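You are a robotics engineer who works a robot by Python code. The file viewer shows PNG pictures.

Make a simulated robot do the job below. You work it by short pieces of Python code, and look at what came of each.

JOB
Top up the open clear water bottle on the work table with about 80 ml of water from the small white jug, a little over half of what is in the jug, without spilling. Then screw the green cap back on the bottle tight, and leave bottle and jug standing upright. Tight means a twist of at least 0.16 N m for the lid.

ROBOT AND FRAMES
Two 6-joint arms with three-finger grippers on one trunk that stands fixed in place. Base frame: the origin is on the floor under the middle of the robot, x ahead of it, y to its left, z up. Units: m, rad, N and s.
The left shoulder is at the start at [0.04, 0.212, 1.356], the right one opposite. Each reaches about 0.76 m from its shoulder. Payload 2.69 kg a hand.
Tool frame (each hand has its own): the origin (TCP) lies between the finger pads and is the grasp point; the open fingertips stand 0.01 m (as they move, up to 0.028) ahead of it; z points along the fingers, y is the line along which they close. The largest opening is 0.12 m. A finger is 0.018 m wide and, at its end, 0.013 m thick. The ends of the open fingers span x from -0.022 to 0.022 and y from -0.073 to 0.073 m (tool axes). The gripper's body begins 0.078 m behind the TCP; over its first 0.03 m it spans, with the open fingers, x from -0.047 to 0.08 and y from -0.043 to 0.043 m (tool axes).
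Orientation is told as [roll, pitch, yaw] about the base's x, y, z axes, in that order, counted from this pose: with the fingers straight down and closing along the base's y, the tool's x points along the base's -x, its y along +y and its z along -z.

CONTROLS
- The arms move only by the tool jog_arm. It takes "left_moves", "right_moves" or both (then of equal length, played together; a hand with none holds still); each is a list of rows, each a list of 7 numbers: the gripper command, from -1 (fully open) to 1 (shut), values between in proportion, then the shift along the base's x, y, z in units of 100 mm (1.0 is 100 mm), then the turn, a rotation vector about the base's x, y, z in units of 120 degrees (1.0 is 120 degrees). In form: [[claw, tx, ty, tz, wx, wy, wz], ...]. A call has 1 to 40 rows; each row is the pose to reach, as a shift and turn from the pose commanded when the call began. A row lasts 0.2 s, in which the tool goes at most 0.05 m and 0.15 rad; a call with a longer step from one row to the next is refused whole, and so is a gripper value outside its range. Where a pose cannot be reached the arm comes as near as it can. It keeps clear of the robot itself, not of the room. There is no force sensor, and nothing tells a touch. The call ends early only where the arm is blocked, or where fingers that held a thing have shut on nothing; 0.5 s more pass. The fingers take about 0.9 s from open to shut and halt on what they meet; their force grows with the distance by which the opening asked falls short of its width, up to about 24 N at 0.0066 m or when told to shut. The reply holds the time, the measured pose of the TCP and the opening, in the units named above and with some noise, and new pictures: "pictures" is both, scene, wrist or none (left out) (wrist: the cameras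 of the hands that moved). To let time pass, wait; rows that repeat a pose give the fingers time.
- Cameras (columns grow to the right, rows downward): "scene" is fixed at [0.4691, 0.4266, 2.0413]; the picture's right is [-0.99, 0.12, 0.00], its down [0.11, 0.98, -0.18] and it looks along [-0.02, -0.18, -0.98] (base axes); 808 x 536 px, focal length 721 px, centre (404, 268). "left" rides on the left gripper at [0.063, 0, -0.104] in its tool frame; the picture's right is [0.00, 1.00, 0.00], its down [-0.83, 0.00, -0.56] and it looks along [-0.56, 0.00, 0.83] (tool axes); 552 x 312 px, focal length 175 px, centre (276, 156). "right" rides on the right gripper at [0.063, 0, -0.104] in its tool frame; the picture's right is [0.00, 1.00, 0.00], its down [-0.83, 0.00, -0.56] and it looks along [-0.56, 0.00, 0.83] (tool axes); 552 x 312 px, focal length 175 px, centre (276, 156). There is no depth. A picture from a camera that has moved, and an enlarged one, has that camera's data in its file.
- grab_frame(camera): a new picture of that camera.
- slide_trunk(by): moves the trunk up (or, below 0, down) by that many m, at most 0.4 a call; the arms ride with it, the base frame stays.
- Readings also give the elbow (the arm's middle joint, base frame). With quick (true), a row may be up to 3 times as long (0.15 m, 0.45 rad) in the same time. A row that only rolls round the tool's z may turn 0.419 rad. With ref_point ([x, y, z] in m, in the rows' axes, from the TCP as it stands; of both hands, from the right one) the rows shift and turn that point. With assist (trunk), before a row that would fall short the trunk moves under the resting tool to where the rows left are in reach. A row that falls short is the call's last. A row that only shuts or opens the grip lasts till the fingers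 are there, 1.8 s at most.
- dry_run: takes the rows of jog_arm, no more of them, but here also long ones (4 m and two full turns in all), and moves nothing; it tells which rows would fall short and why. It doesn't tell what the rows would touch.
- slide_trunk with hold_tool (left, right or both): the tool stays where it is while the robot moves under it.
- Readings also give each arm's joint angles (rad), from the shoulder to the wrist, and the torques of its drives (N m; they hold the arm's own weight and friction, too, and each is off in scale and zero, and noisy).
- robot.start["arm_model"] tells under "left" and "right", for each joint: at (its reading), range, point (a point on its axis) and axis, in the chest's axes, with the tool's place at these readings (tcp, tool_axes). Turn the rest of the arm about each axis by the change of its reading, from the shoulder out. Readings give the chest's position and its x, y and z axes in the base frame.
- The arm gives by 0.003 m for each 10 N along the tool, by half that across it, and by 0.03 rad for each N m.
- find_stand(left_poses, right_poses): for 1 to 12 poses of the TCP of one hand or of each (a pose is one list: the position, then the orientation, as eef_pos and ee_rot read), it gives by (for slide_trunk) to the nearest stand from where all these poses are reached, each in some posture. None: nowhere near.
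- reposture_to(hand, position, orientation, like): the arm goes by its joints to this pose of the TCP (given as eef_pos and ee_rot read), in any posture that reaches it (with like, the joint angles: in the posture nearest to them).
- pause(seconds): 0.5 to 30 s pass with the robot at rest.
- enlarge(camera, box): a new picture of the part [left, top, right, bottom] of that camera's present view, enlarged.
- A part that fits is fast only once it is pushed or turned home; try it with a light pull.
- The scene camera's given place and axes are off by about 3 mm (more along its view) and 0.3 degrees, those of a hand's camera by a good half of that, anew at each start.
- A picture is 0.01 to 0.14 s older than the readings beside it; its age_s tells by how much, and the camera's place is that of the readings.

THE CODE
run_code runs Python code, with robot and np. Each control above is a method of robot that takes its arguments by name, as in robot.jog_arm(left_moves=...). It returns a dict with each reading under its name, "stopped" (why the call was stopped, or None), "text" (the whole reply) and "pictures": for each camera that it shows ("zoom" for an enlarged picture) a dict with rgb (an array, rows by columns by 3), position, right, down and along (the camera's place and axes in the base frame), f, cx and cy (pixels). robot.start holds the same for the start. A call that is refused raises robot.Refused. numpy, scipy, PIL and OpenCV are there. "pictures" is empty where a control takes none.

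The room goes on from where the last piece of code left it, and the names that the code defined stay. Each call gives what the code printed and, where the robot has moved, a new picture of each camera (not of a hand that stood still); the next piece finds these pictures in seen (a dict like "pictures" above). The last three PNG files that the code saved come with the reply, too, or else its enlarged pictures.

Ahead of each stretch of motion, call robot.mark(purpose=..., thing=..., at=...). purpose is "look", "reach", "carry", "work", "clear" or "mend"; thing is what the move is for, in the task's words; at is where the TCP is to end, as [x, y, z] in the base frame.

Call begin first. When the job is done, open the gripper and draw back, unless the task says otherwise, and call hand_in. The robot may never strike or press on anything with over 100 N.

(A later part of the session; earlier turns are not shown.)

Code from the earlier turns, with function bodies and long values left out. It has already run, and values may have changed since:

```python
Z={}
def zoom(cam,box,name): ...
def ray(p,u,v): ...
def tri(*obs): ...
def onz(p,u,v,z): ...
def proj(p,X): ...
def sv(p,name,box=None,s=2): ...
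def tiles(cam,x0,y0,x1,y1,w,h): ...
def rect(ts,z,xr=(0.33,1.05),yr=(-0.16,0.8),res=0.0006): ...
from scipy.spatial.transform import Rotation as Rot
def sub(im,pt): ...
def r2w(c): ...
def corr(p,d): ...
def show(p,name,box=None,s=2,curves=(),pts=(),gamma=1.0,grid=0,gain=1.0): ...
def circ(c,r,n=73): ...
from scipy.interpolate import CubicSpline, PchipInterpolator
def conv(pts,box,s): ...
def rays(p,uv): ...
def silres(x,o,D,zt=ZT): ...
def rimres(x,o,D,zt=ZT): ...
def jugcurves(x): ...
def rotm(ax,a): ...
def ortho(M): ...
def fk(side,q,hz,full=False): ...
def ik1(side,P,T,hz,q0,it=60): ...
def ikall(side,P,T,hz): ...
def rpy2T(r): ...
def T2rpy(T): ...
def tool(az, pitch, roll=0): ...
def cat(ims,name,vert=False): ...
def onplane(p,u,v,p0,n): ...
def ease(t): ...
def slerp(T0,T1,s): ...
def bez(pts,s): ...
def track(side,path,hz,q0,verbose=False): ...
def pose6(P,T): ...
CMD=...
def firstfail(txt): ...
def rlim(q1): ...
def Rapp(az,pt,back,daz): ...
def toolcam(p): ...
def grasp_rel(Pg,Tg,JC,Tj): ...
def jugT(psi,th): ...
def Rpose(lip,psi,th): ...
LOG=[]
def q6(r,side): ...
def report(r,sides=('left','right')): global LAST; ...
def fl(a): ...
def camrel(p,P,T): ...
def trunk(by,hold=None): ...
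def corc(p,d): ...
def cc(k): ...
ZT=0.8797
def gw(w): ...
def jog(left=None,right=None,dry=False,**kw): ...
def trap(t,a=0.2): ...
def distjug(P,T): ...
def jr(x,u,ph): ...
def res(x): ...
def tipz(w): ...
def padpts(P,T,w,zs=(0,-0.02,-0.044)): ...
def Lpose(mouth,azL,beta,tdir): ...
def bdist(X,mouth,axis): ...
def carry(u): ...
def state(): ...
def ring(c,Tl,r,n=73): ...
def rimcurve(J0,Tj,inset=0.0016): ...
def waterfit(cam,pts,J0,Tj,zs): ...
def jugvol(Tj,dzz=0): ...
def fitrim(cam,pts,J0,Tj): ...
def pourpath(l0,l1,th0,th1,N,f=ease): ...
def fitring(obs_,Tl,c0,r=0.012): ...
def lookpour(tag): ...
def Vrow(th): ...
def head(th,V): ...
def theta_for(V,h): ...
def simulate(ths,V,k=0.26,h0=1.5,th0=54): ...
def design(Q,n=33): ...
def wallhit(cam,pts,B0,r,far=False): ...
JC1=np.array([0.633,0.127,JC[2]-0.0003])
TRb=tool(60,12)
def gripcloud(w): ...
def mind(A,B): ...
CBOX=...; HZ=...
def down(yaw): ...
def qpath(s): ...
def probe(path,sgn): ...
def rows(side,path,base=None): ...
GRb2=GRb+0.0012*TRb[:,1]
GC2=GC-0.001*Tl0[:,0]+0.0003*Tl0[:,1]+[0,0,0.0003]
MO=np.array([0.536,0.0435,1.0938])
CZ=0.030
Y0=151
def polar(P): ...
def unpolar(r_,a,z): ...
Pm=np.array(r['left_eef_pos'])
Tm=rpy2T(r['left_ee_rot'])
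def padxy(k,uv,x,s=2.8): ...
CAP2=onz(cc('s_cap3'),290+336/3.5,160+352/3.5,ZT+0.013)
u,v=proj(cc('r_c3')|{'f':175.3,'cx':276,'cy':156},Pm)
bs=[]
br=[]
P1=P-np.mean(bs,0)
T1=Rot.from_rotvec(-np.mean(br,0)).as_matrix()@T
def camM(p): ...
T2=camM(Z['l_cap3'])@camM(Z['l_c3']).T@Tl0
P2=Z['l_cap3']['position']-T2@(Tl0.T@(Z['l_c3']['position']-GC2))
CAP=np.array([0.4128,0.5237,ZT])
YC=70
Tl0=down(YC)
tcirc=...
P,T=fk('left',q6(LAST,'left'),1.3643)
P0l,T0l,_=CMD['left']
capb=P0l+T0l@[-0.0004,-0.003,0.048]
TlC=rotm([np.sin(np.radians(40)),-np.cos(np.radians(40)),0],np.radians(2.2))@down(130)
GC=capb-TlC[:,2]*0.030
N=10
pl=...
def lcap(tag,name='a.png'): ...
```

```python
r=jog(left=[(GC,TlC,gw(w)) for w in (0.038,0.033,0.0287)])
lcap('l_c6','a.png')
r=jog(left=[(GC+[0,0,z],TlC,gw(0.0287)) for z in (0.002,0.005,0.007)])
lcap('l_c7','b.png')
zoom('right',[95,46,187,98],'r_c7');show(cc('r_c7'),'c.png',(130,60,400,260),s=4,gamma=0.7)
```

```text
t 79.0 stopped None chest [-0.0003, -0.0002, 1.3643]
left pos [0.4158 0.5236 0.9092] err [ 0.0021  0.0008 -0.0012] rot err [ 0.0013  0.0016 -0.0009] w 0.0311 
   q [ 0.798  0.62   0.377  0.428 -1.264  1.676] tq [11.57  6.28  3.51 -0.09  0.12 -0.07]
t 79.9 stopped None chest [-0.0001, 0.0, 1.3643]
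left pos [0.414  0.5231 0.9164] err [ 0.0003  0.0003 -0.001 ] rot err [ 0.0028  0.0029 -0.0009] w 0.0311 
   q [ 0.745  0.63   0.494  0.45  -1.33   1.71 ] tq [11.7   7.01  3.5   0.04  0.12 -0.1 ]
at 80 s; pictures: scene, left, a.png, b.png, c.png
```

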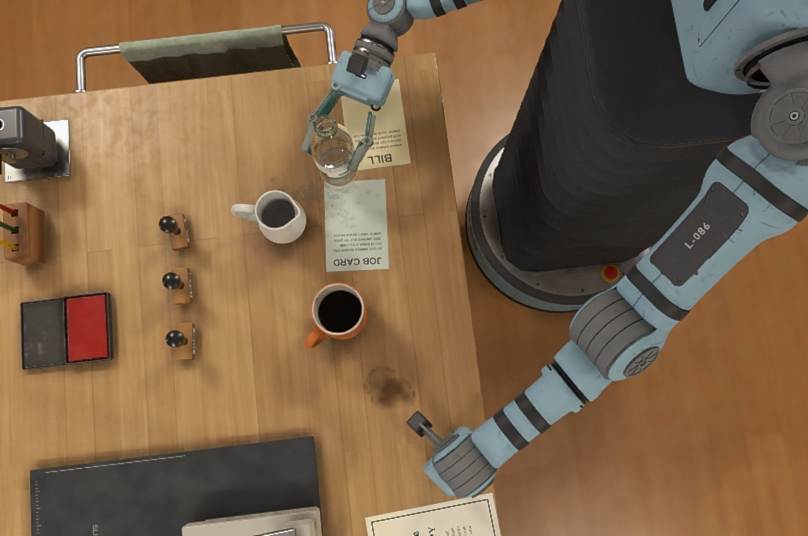

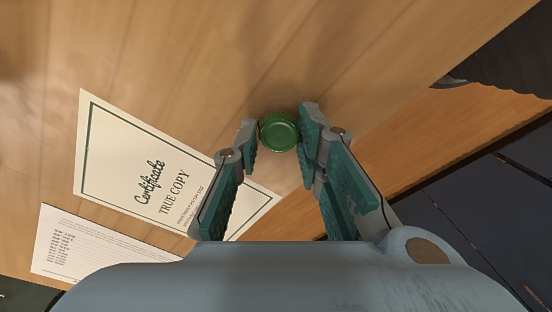

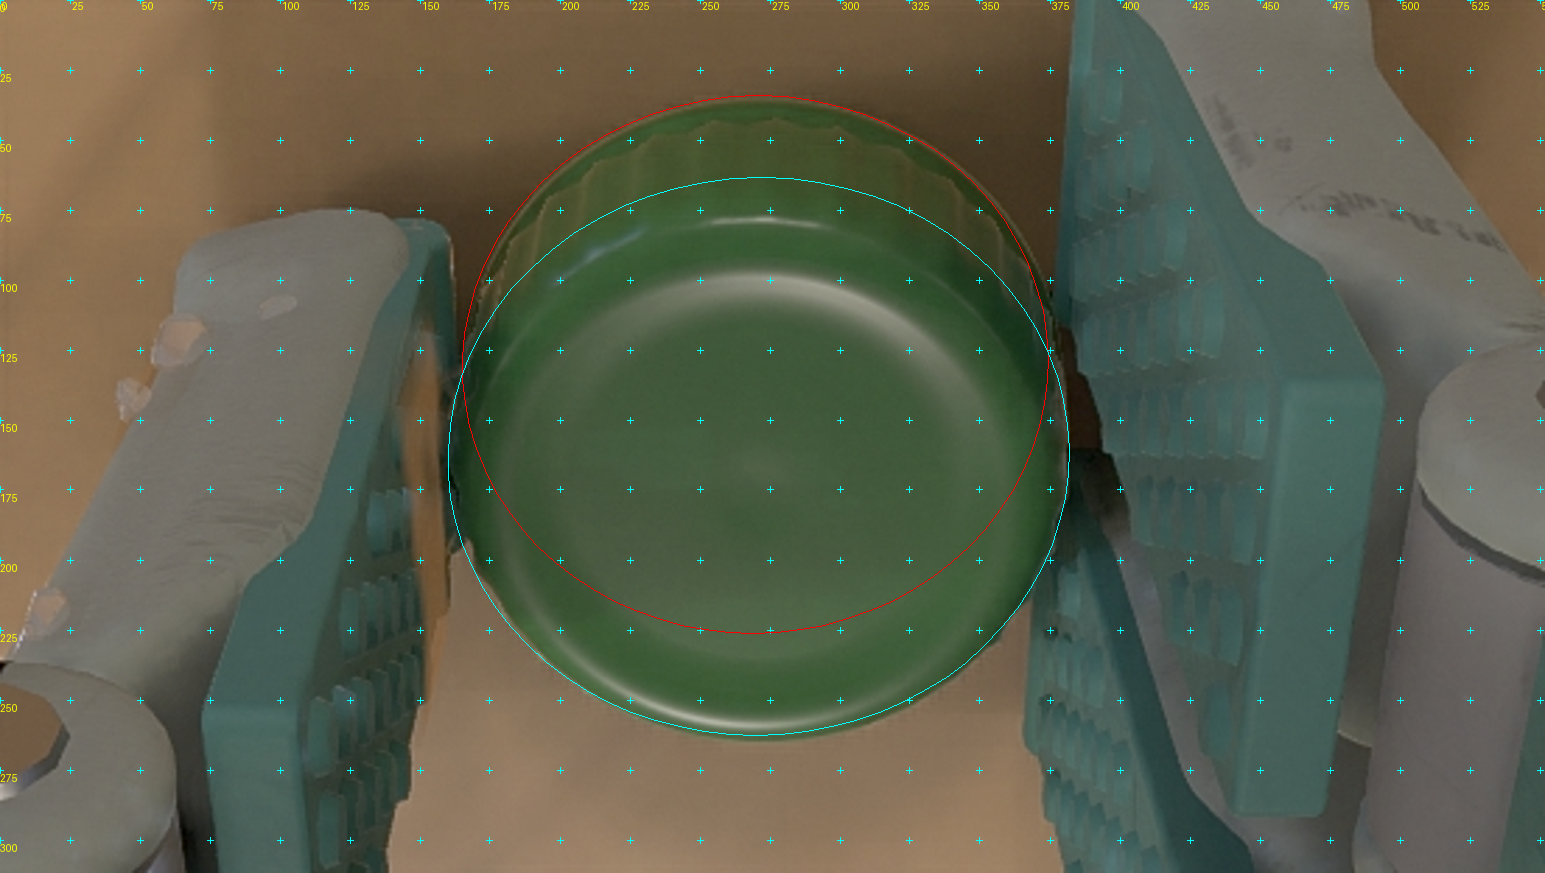

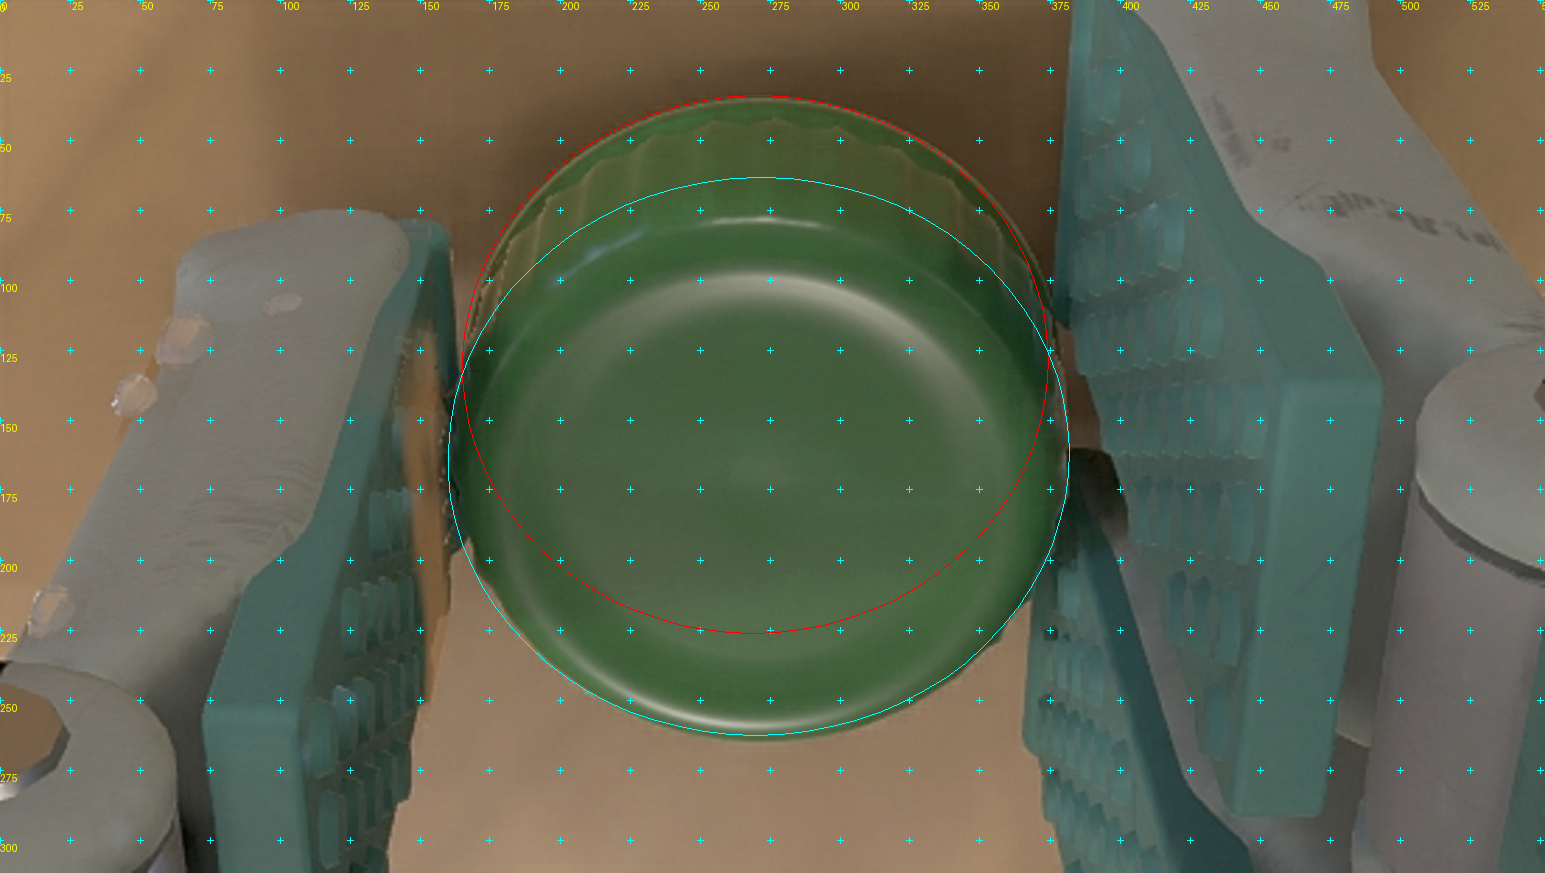

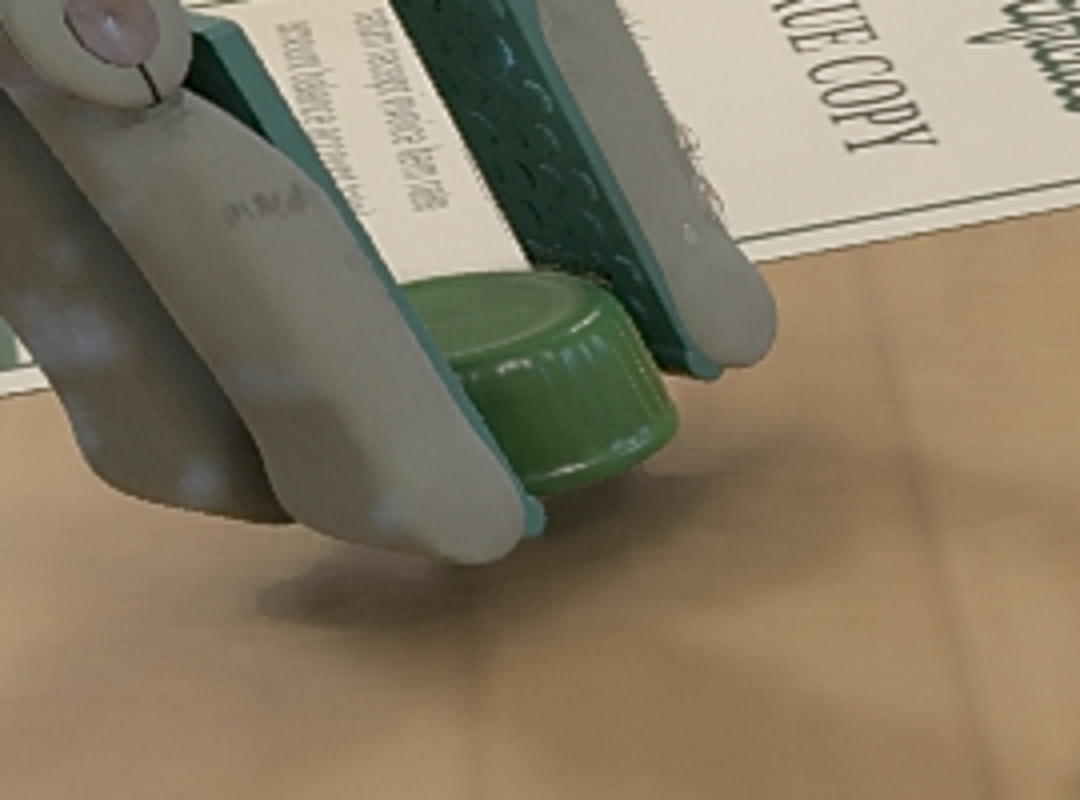

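```python
CMD['left'][0]=CMD['left'][0]+[0.001,0.0003,-0.0006]
P0l,T0l,gC=CMD['left'];Pa=MO+[0,0,CZ+0.020]
WP=np.array([P0l,[0.416,0.515,0.945],[0.44,0.42,0.995],[0.466,0.29,1.022],[0.512,0.18,1.09],[0.536,0.10,1.138],Pa])
sW=np.r_[0,np.cumsum(np.linalg.norm(np.diff(WP,axis=0),axis=1))];sp=PchipInterpolator(sW/sW[-1],WP)
N=24;pl=[(sp(float(ease(s))),slerp(T0l,down(Y0),float(ease(s))),gC) for s in np.linspace(0,1,N+1)[1:]]
cl=[]
for P,T,g_ in pl:
    X=gripcloud(0.031)@T.T+P;rm=np.linalg.norm(X[:,:2]-[0.553,0.289],axis=1)-0.043
    cl.append((round(1000*float(bdist(X,MO,np.array([0,0,1.])).min())),round(1000*float(np.hypot(np.maximum(rm,0),np.maximum(X[:,2]-0.977,0)).min())),round(1000*mind(X,gripcloud(0.062)@TRb.T+GRb2))))
print(cl);Q,E=track('left',[p[:2] for p in pl],HZ,q6(LAST,'left'));print(Q[:,4].round(2))
def lookcap(tag):
    P,T,_=CMD['left']
    zoom('left',[226,88,334,160],'l_'+tag);c=toolcam(Z['l_'+tag]);c['position']=np.array([0.0629,-0.0024,-0.104])
    show(c,'a.png',(120,0,440,312),s=3.5,grid=25,gamma=0.8,curves=[tcirc(0,0,CZ,0.0158),(circ(MO,0.0125)-P)@T,(circ(MO-[0,0,0.0175],0.0165)-P)@T])
    zoom('scene',[CBOX[0]-10,CBOX[1]-20,CBOX[2]-10,CBOX[3]-20],'s_'+tag);show(cc('s_'+tag),'b.png',s=1.8,grid=50,curves=[circ(P-[0,0,CZ],0.0158),circ(MO,0.012)])
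    return c
if jog(pl,dry=True) and min(min(c) for c in cl)>12:
    robot.mark(purpose='carry',thing='green cap',at=fl(MO+[0,0,0.021]))
    r=jog(pl);cm1=lookcap('m2')
```

```text
[(365, 134, 355), (364, 135, 355), (361, 137, 353), (354, 136, 347), (340, 131, 335), (319, 123, 316), (293, 115, 293), (267, 100, 270), (240, 76, 246), (210, 55, 221), (178, 36, 198), (150, 26, 168), (127, 36, 140), (113, 55, 117), (96, 77, 103), (75, 101, 99), (53, 126, 106), (33, 151, 115), (19, 172, 102), (19, 188, 87), (21, 201, 75), (22, 212, 65), (22, 219, 58), (23, 221, 56)]
[-1.34 -1.4  -1.48 -1.54 -1.62 -1.7  -1.78 -1.85 -1.91 -1.96 -2.01 -2.01 -2.01 -2.01 -2.01 -2.01 -2.01 -2.01 -2.01 -2.   -1.97 -1.94 -1.92 -1.91]
left 24 rows, max step 0.035 m 0.023 rad ikerr 0.0277 dq [0.08 0.09 0.11 0.08 0.08 0.09] qend [ 1.28 -0.34  0.62 -0.1  -1.91  2.93] body margin 0.059 min z 0.897
left hand would fall short: row 12, 13, 14, 15, 16, 17, 18, 19, 20, 21, 22, 23, 24 (row 12: joint 5 at its end (1 is at the shoulder); short by 0.029 m and 0.017 rad; another posture of the arm reaches the last pose; with assist the robot looks for a place from which the rows are in reach)
at 80 s; pictures: scene
```

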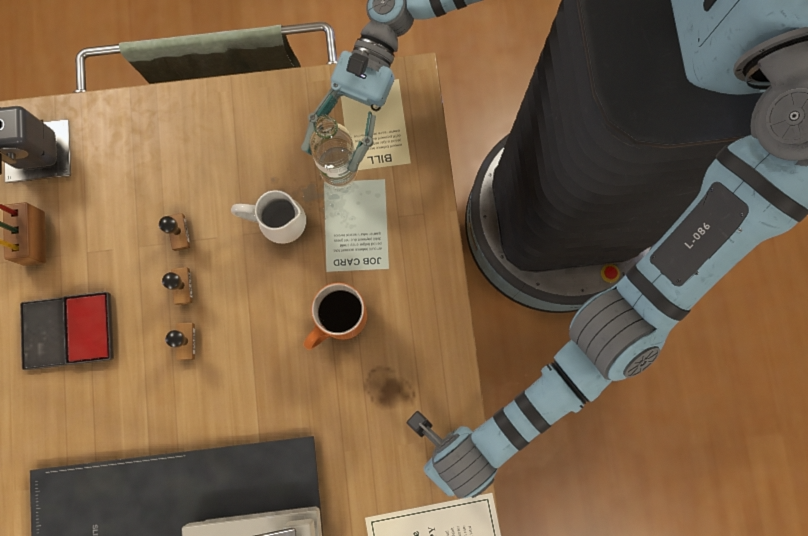

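```python
WP=np.array([P0l,[0.418,0.505,0.937],[0.432,0.40,0.942],[0.448,0.29,0.945],[0.49,0.205,0.975],[0.538,0.165,1.06],[0.548,0.115,1.135],Pa])
sW=np.r_[0,np.cumsum(np.linalg.norm(np.diff(WP,axis=0),axis=1))];sp=PchipInterpolator(sW/sW[-1],WP)
N=25;pl=[(sp(float(ease(s))),slerp(T0l,down(Y0),float(ease(s))),gC) for s in np.linspace(0,1,N+1)[1:]]
cl=[]
def cyl(X,c,r_,top): return float(np.hypot(np.maximum(np.linalg.norm(X[:,:2]-c,axis=1)-r_,0),np.maximum(X[:,2]-top,0)).min())
for P,T,g_ in pl:
    X=gripcloud(0.031)@T.T+P
    cl.append((round(1000*float(bdist(X,MO,np.array([0,0,1.])).min())),round(1000*cyl(X,[0.553,0.289],0.043,0.977)),round(1000*cyl(X,JC1[:2],0.04,0.982)),round(1000*mind(X,gripcloud(0.062)@TRb.T+GRb2))))
print(cl);Q,E=track('left',[p[:2] for p in pl],HZ,q6(LAST,'left'));print(Q[:,4].round(2))
if jog(pl,dry=True) and min(min(c) for c in cl)>12:
    robot.mark(purpose='carry',thing='green cap',at=fl(MO+[0,0,0.021]))
    r=jog(pl);cm1=lookcap('m2')
```

```text
[(364, 133, 312, 354), (359, 131, 308, 350), (350, 126, 301, 342), (336, 116, 288, 329), (316, 101, 270, 309), (291, 85, 247, 284), (261, 70, 221, 255), (231, 57, 195, 226), (198, 52, 169, 194), (165, 48, 144, 163), (132, 30, 120, 133), (99, 18, 98, 109), (74, 23, 86, 96), (65, 33, 91, 74), (66, 37, 69, 65), (59, 60, 62, 68), (51, 90, 76, 81), (46, 125, 101, 103), (35, 153, 121, 115), (24, 170, 129, 109), (19, 186, 134, 94), (21, 200, 138, 79), (22, 211, 142, 67), (22, 218, 145, 59), (23, 221, 146, 56)]
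[-1.35 -1.41 -1.48 -1.52 -1.57 -1.62 -1.67 -1.72 -1.77 -1.8  -1.82 -1.83 -1.83 -1.83 -1.84 -1.86 -1.9  -1.94 -1.96 -1.95 -1.94 -1.93 -1.92 -1.91
 -1.91]
left 25 rows, max step 0.038 m 0.022 rad ikerr 0.0000 dq [0.11 0.09 0.12 0.08 0.07 0.08] qend [ 1.28 -0.34  0.62 -0.1  -1.91  2.93] body margin 0.059 min z 0.897
every row is in reach
t 85.3 stopped None chest [-0.0001, -0.0003, 1.3643]
left pos [0.5369 0.0439 1.1436] err [ 0.0009  0.0004 -0.0002] rot err [ 0.0017 -0.001   0.0006] w 0.0311 
   q [ 1.281 -0.342  0.607 -0.105 -1.902  2.93 ] tq [15.94 -2.39  4.4   0.07  0.1  -0.01]
at 85 s; pictures: scene, left, a.png, b.png
```

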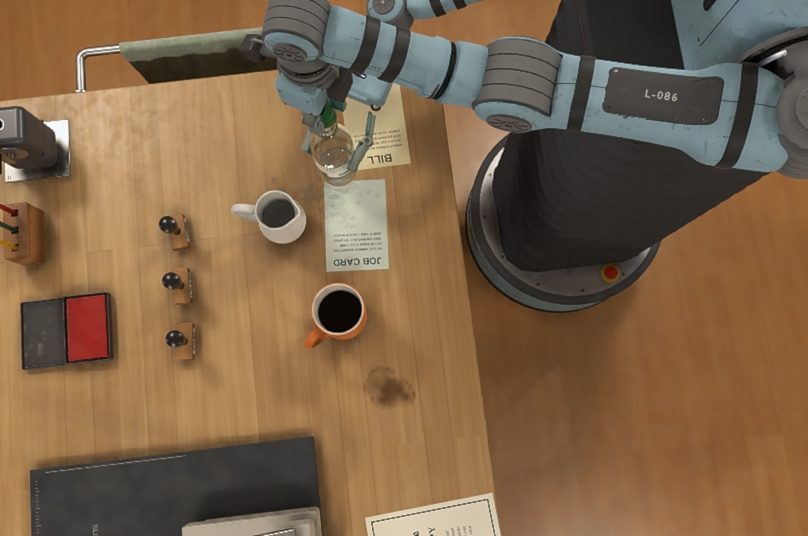

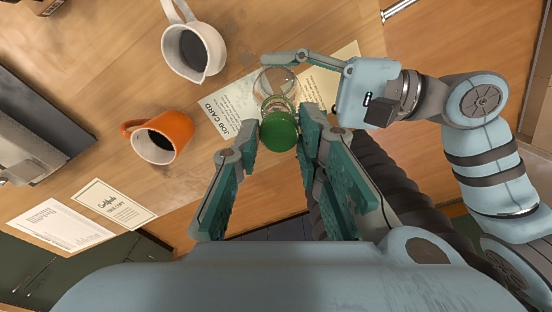

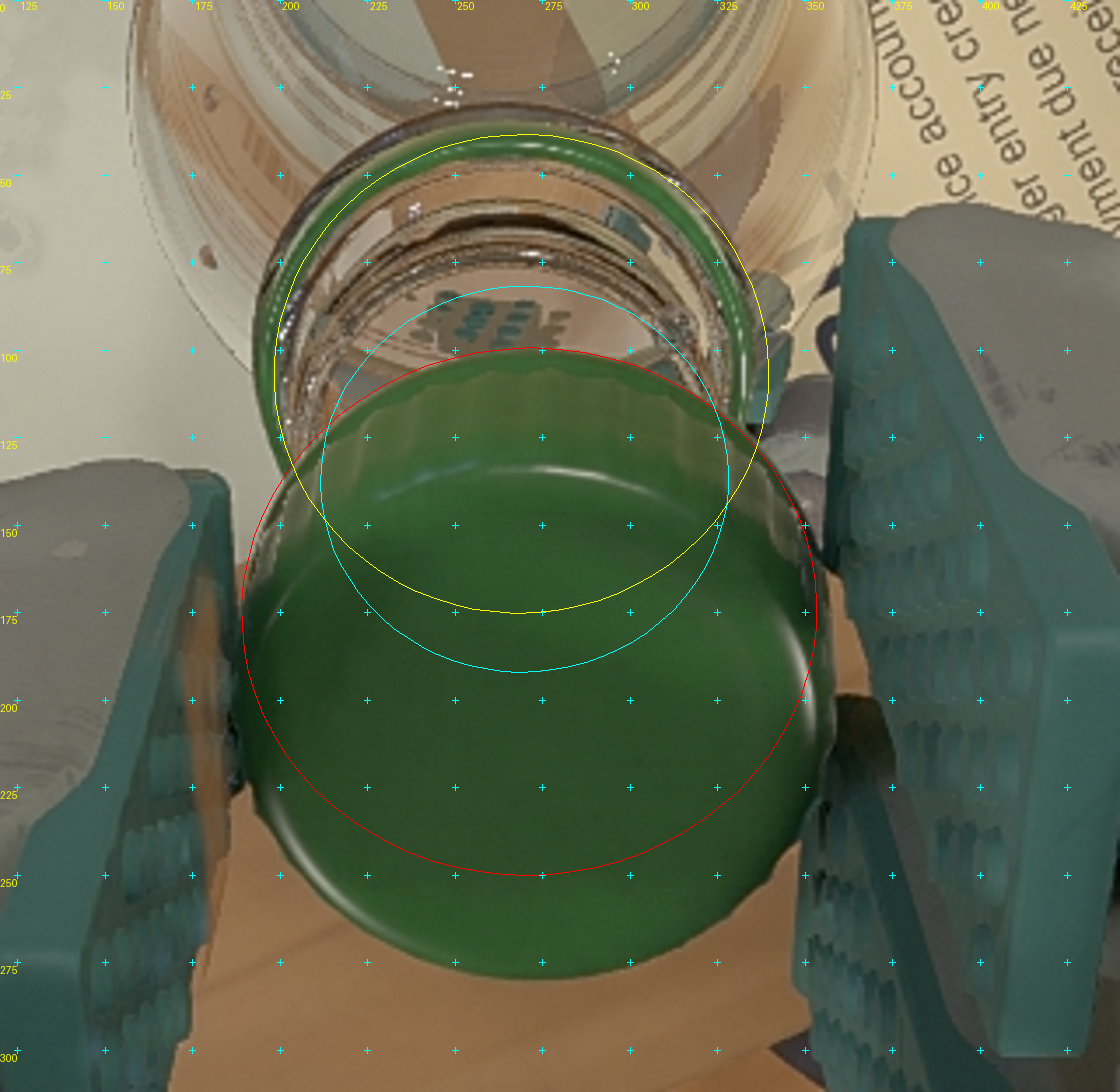

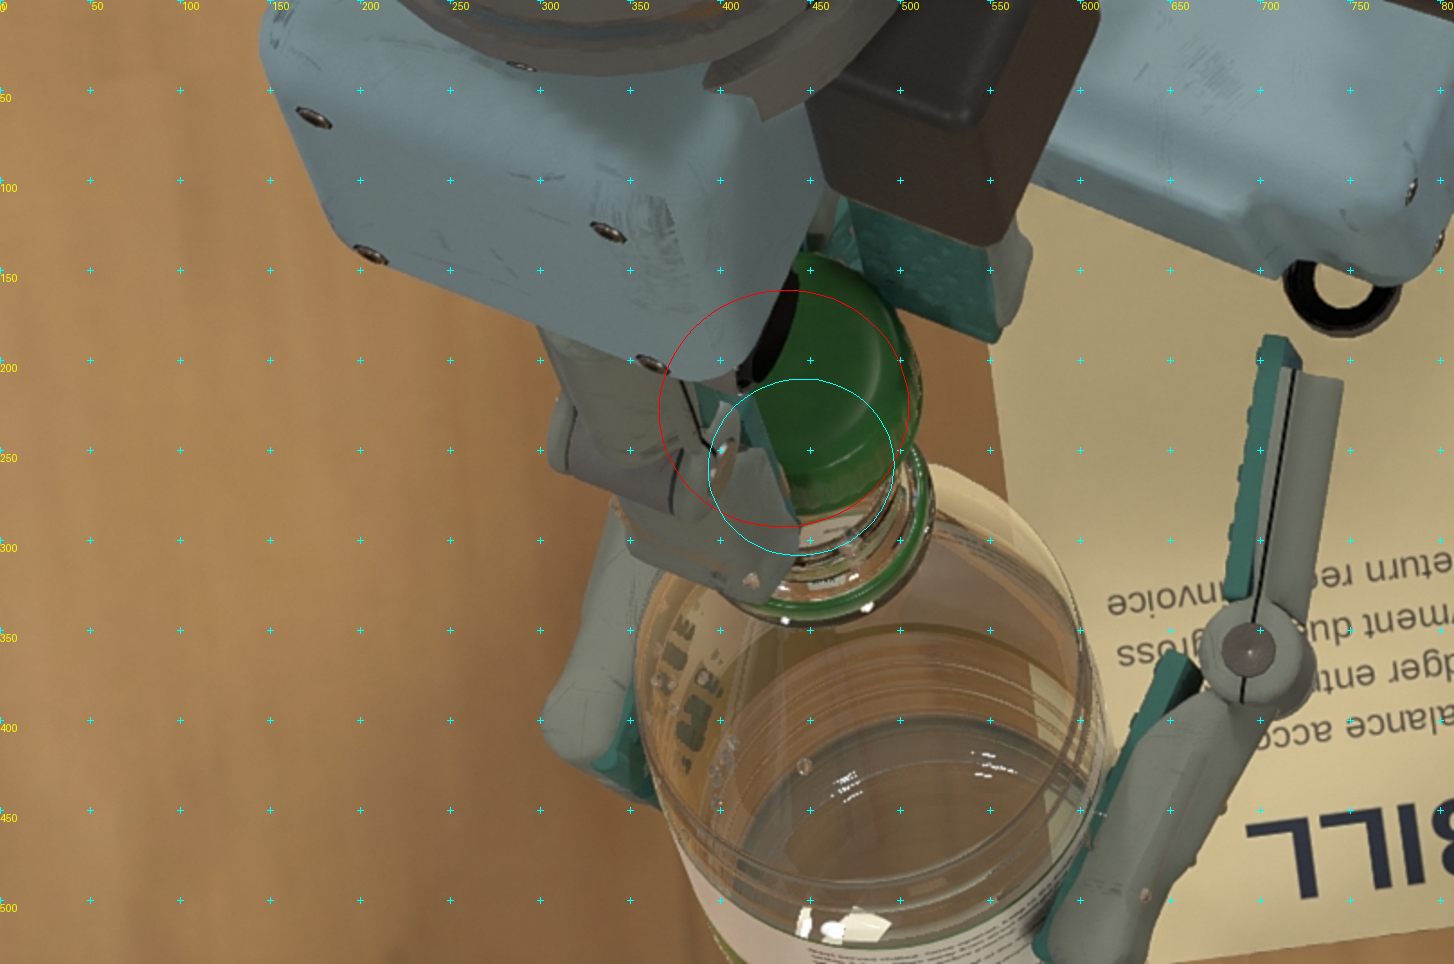

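```python
MO=np.array([0.5378,0.0437,1.0922]);P0l,T0l,_=CMD['left'];P1=MO+[0,0,CZ-0.0012]
pl=[(P0l+(P1-P0l)*np.r_[[float(ease(s/0.5))]*2,float(ease(s))],T0l,gC) for s in np.linspace(0,1,7)[1:]]
r=jog(pl);cm2=lookcap('m3')
```

```text
t 86.8 stopped None chest [0.0, -0.0004, 1.3642]
left pos [0.5392 0.043  1.1203] err [ 0.0014 -0.0007 -0.0007] rot err [ 0.0017 -0.001   0.0006] w 0.0309 
   q [ 1.251 -0.337  0.572 -0.11  -1.84   2.927] tq [15.57 -1.85  4.79  0.01 -0.01 -0.07]
at 87 s; pictures: scene, left, a.png, b.png
```

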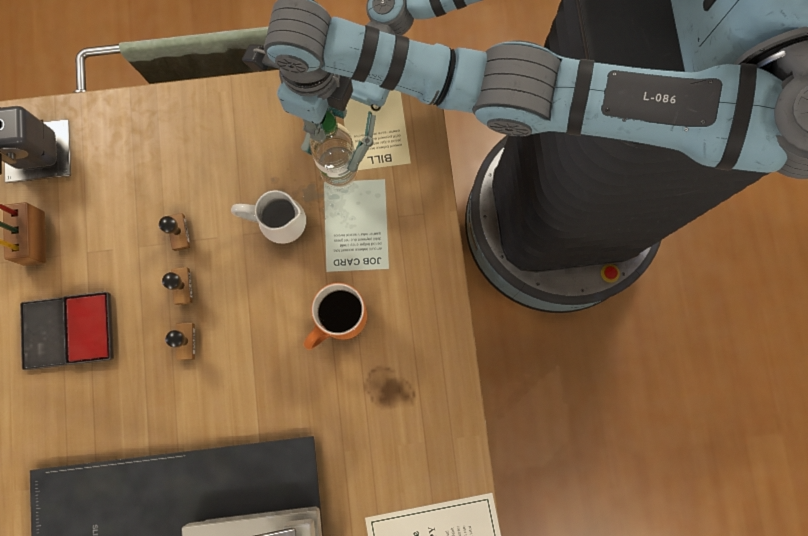

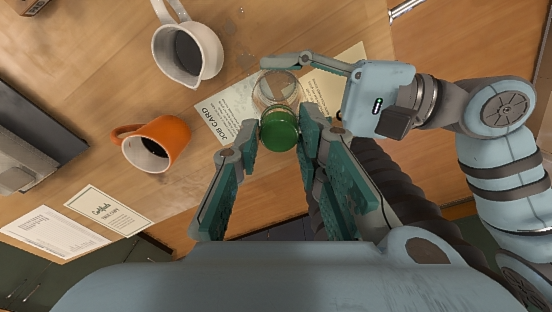

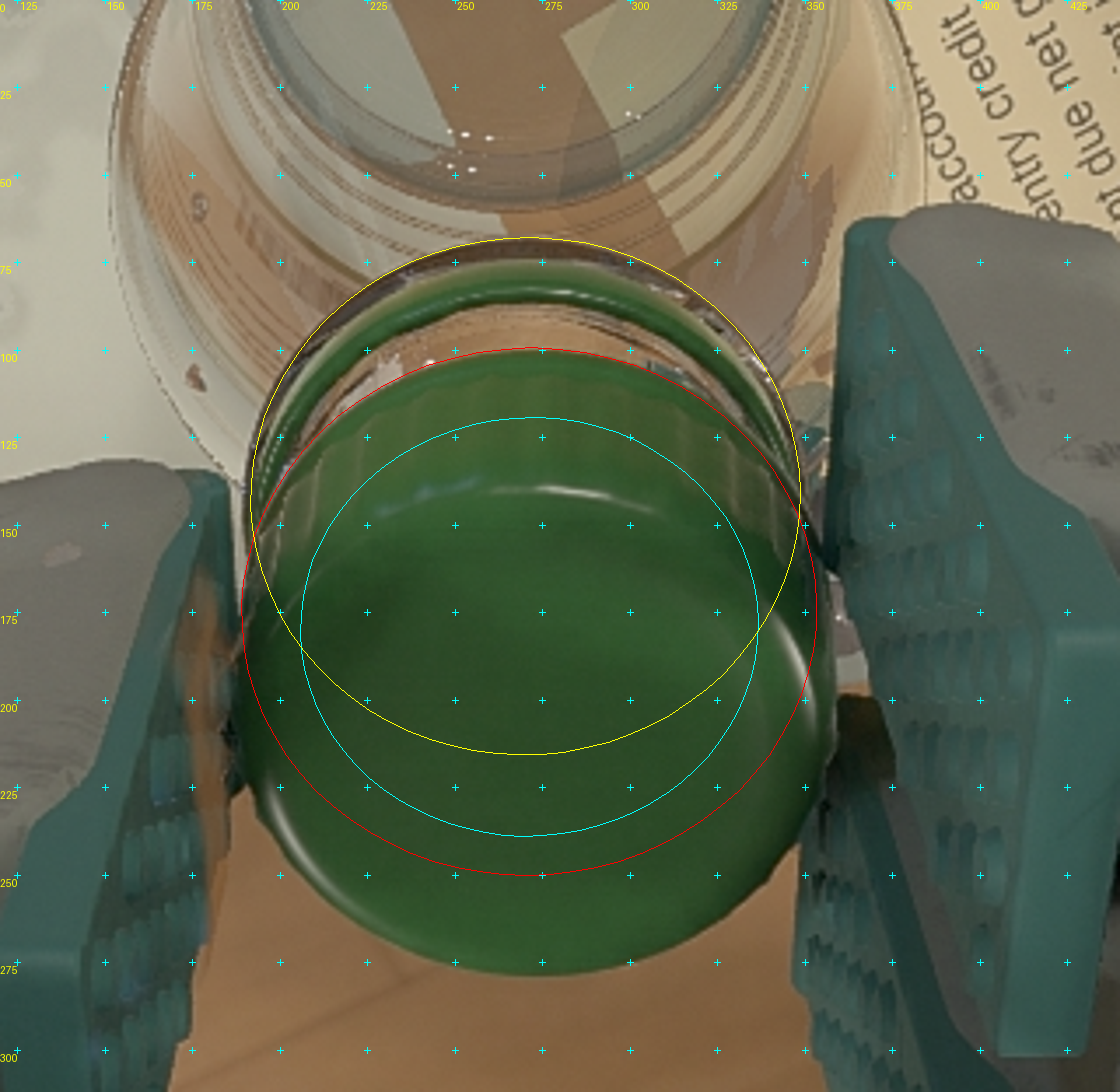

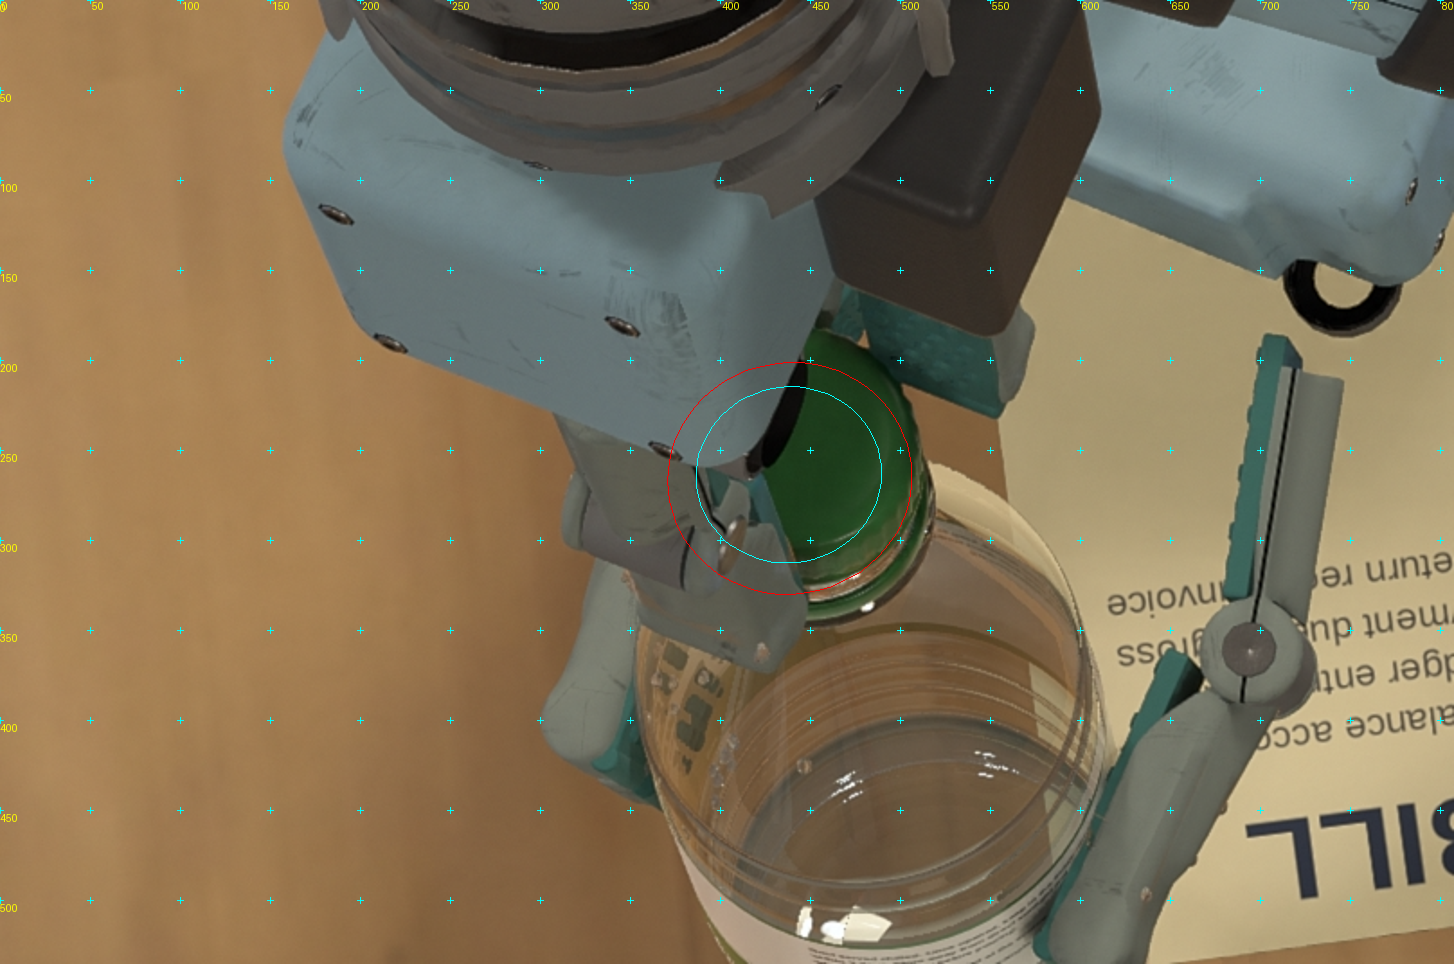

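```python
MO[:2]+=[0.0001,0.0002]
def capat(d,yaw,g=None): return (MO+[0,0,CZ-d],down(yaw),gC if g is None else g)
r=jog([capat(d,Y0) for d in (0.003,0.0055,0.0072,0.008)]);report(r,['right']);cm2=lookcap('m4')
```

```text
t 87.9 stopped None chest [-0.0005, -0.0004, 1.3643]
left pos [0.5387 0.0437 1.1171] err [ 0.0008 -0.0002  0.0029] rot err [ 0.0025 -0.0037  0.0006] w 0.0315 
   q [ 1.25  -0.337  0.562 -0.112 -1.826  2.929] tq [11.78 -1.86  2.86 -0.03 -0.09 -0.07]
t 87.9 stopped None chest [-0.0005, -0.0004, 1.3643]
right pos [0.5328 0.0364 0.9808] err [-0.0003  0.0002  0.0024] rot err [-0.0005 -0.0002 -0.0016] w 0.0624 
   q [ 0.518 -0.127  0.733  1.424 -0.916  1.337] tq [12.06 -3.49  5.17  1.12 -0.36 -0.13]
at 88 s; pictures: scene, left, a.png, b.png
```

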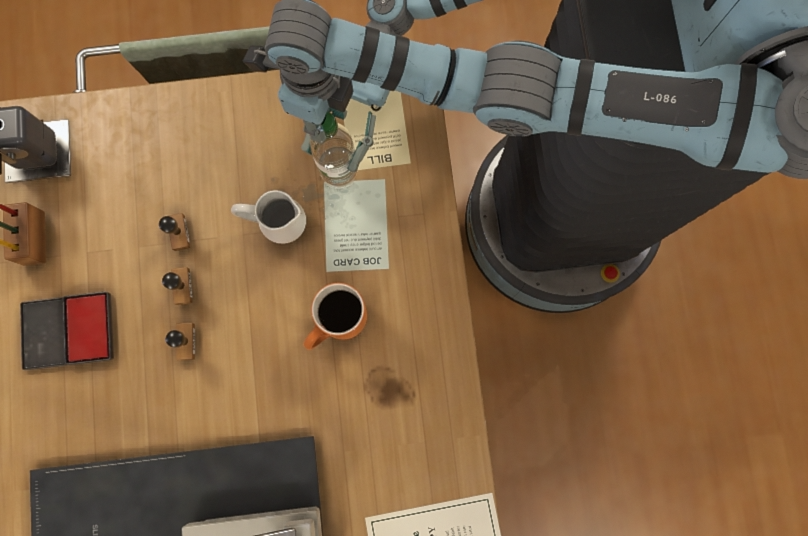

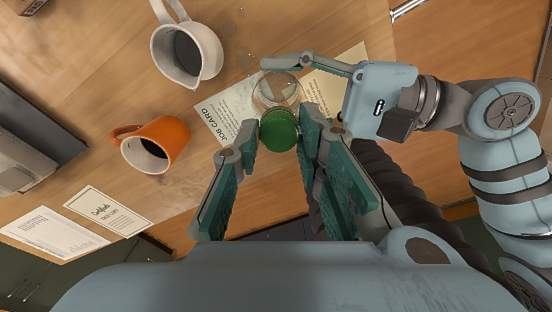

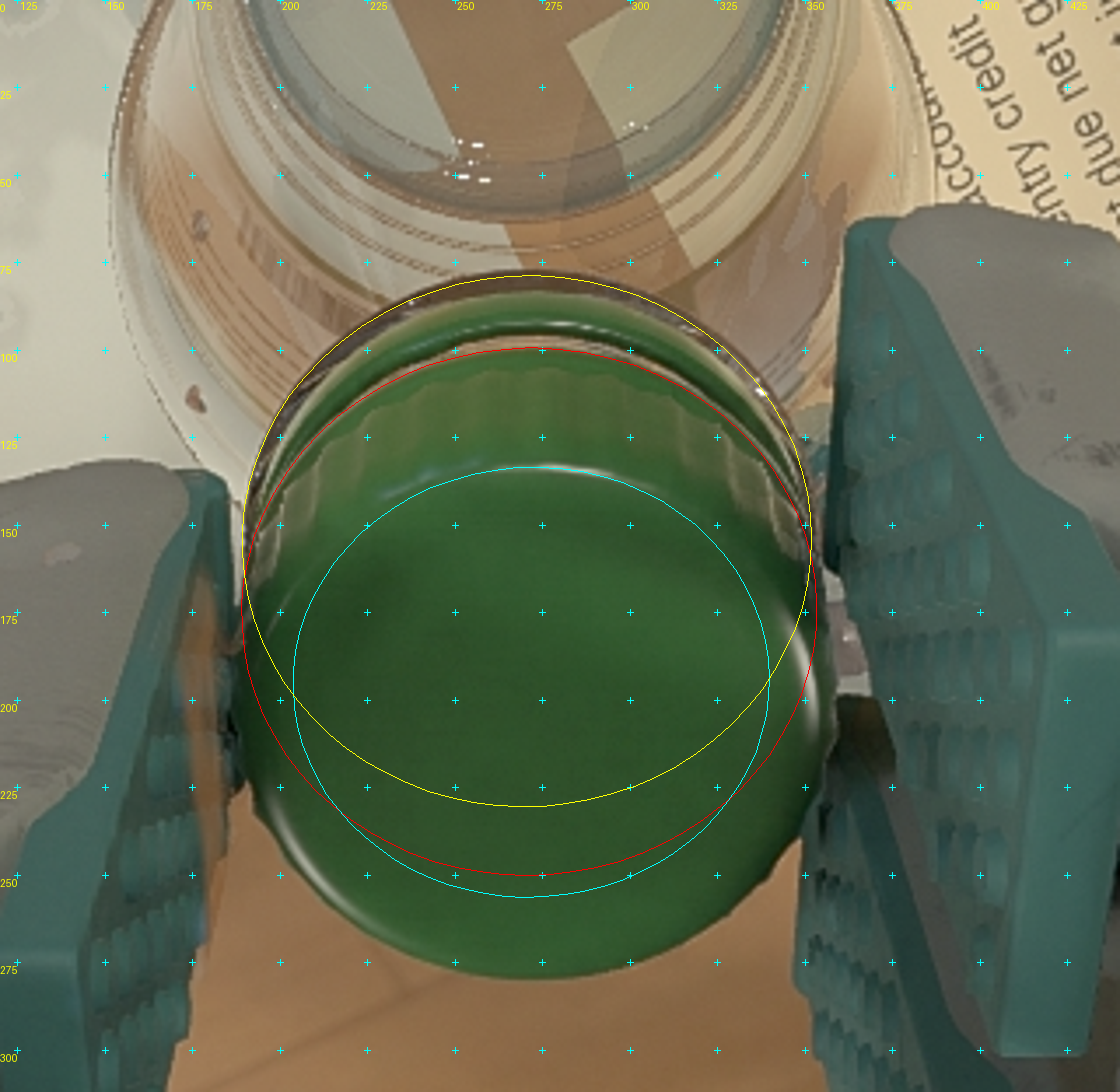

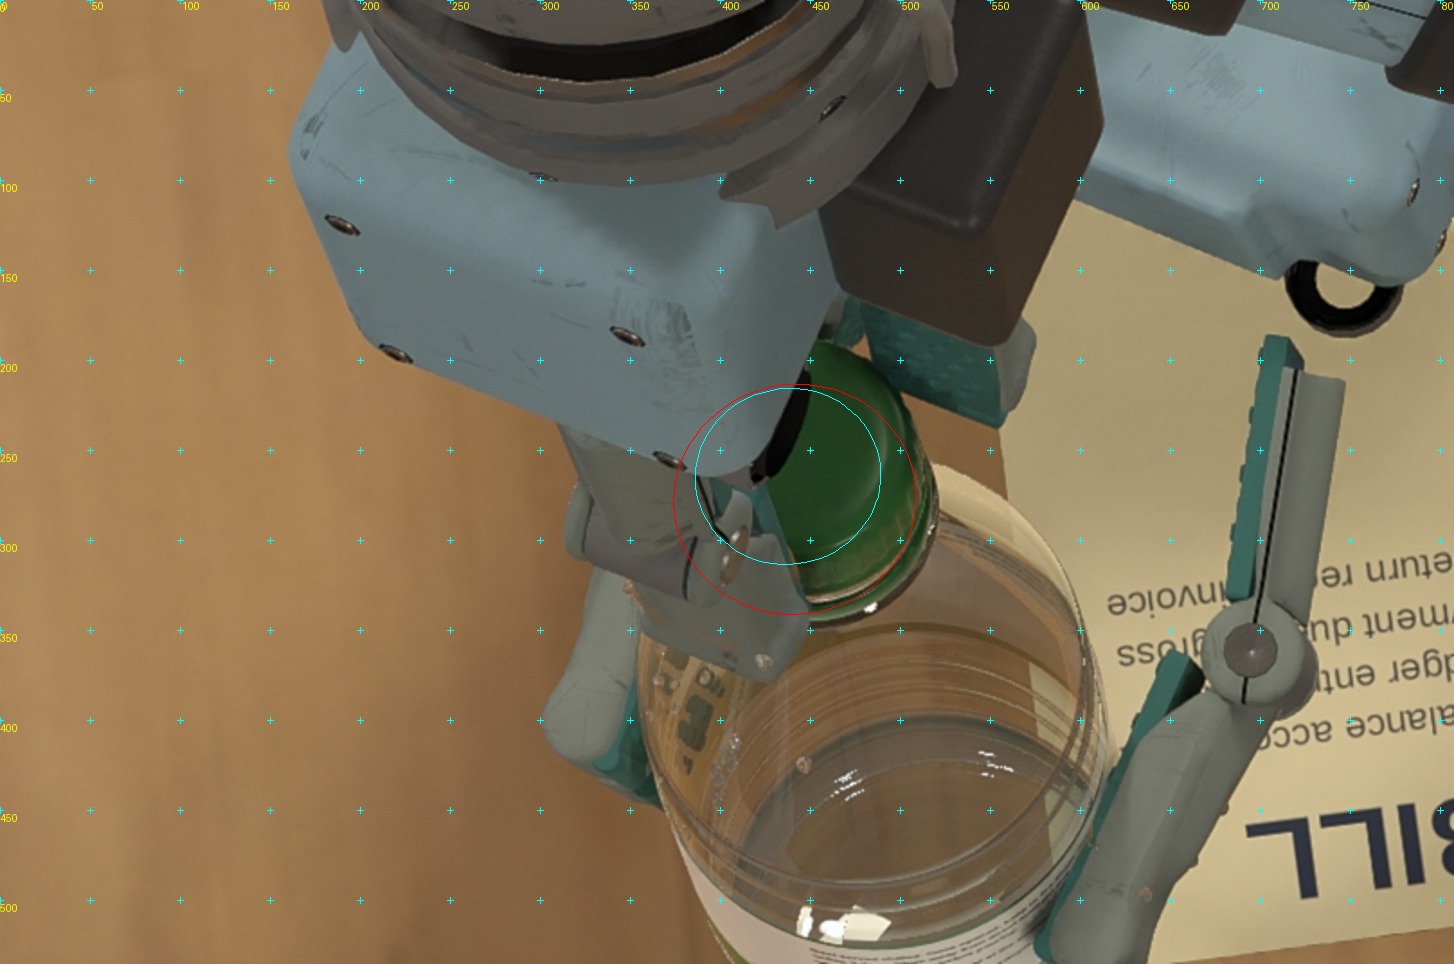

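```python
robot.mark(purpose='work',thing='screw the green cap on the bottle',at=fl(MO+[0,0,0.019]))
def screw(y0,y1,d0,d1,N,g=None,a=0.15): return [capat(d0+(d1-d0)*float(trap(s,a)),y0+(y1-y0)*float(trap(s,a)),g) for s in np.linspace(0,1,N+1)[1:]]
def fkz(r): return fk('left',q6(r,'left'),1.3643)[0]
print(fkz(LAST))
pl=screw(Y0,Y0-190,0.008,0.0088,13)
if jog(pl,dry=True):
    r=jog(pl);report(r,['right']);print(fkz(r));cm2=lookcap('m5')
    print(Z['l_m3']['position'],Z['l_m4']['position'],Z['l_m5']['position'])
```

```text
[0.5386 0.044  1.1173]
left 13 rows, max step 0.000 m 0.300 rad ikerr 0.0000 dq [0.  0.  0.  0.  0.  0.3] qend [ 1.24 -0.34  0.56 -0.11 -1.82 -0.39] body margin 0.064 min z 1.093
every row is in reach
t 90.9 stopped None chest [-0.0003, -0.0003, 1.3643]
left pos [0.5372 0.0438 1.1148] err [-0.0007 -0.0001  0.0014] rot err [-0.0034 -0.0011 -0.0033] w 0.0306 
   q [ 1.234 -0.337  0.583 -0.11  -1.831 -0.394] tq [15.17 -2.36  3.97  0.03  0.5  -0.04]
t 90.9 stopped None chest [-0.0003, -0.0003, 1.3643]
right pos [0.533  0.0361 0.9807] err [-0.0001 -0.0001  0.0023] rot err [ 0.002   0.0041 -0.0021] w 0.0624 
   q [ 0.52  -0.127  0.731  1.429 -0.918  1.337] tq [11.82 -4.03  5.39  0.72 -1.01 -0.1 ]
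[0.5373 0.0433 1.1143]
[0.5939 0.0124 1.2234] [0.5934 0.0117 1.2203] [0.4892 0.0839 1.2171]
at 91 s; pictures: scene, left, a.png, b.png
```

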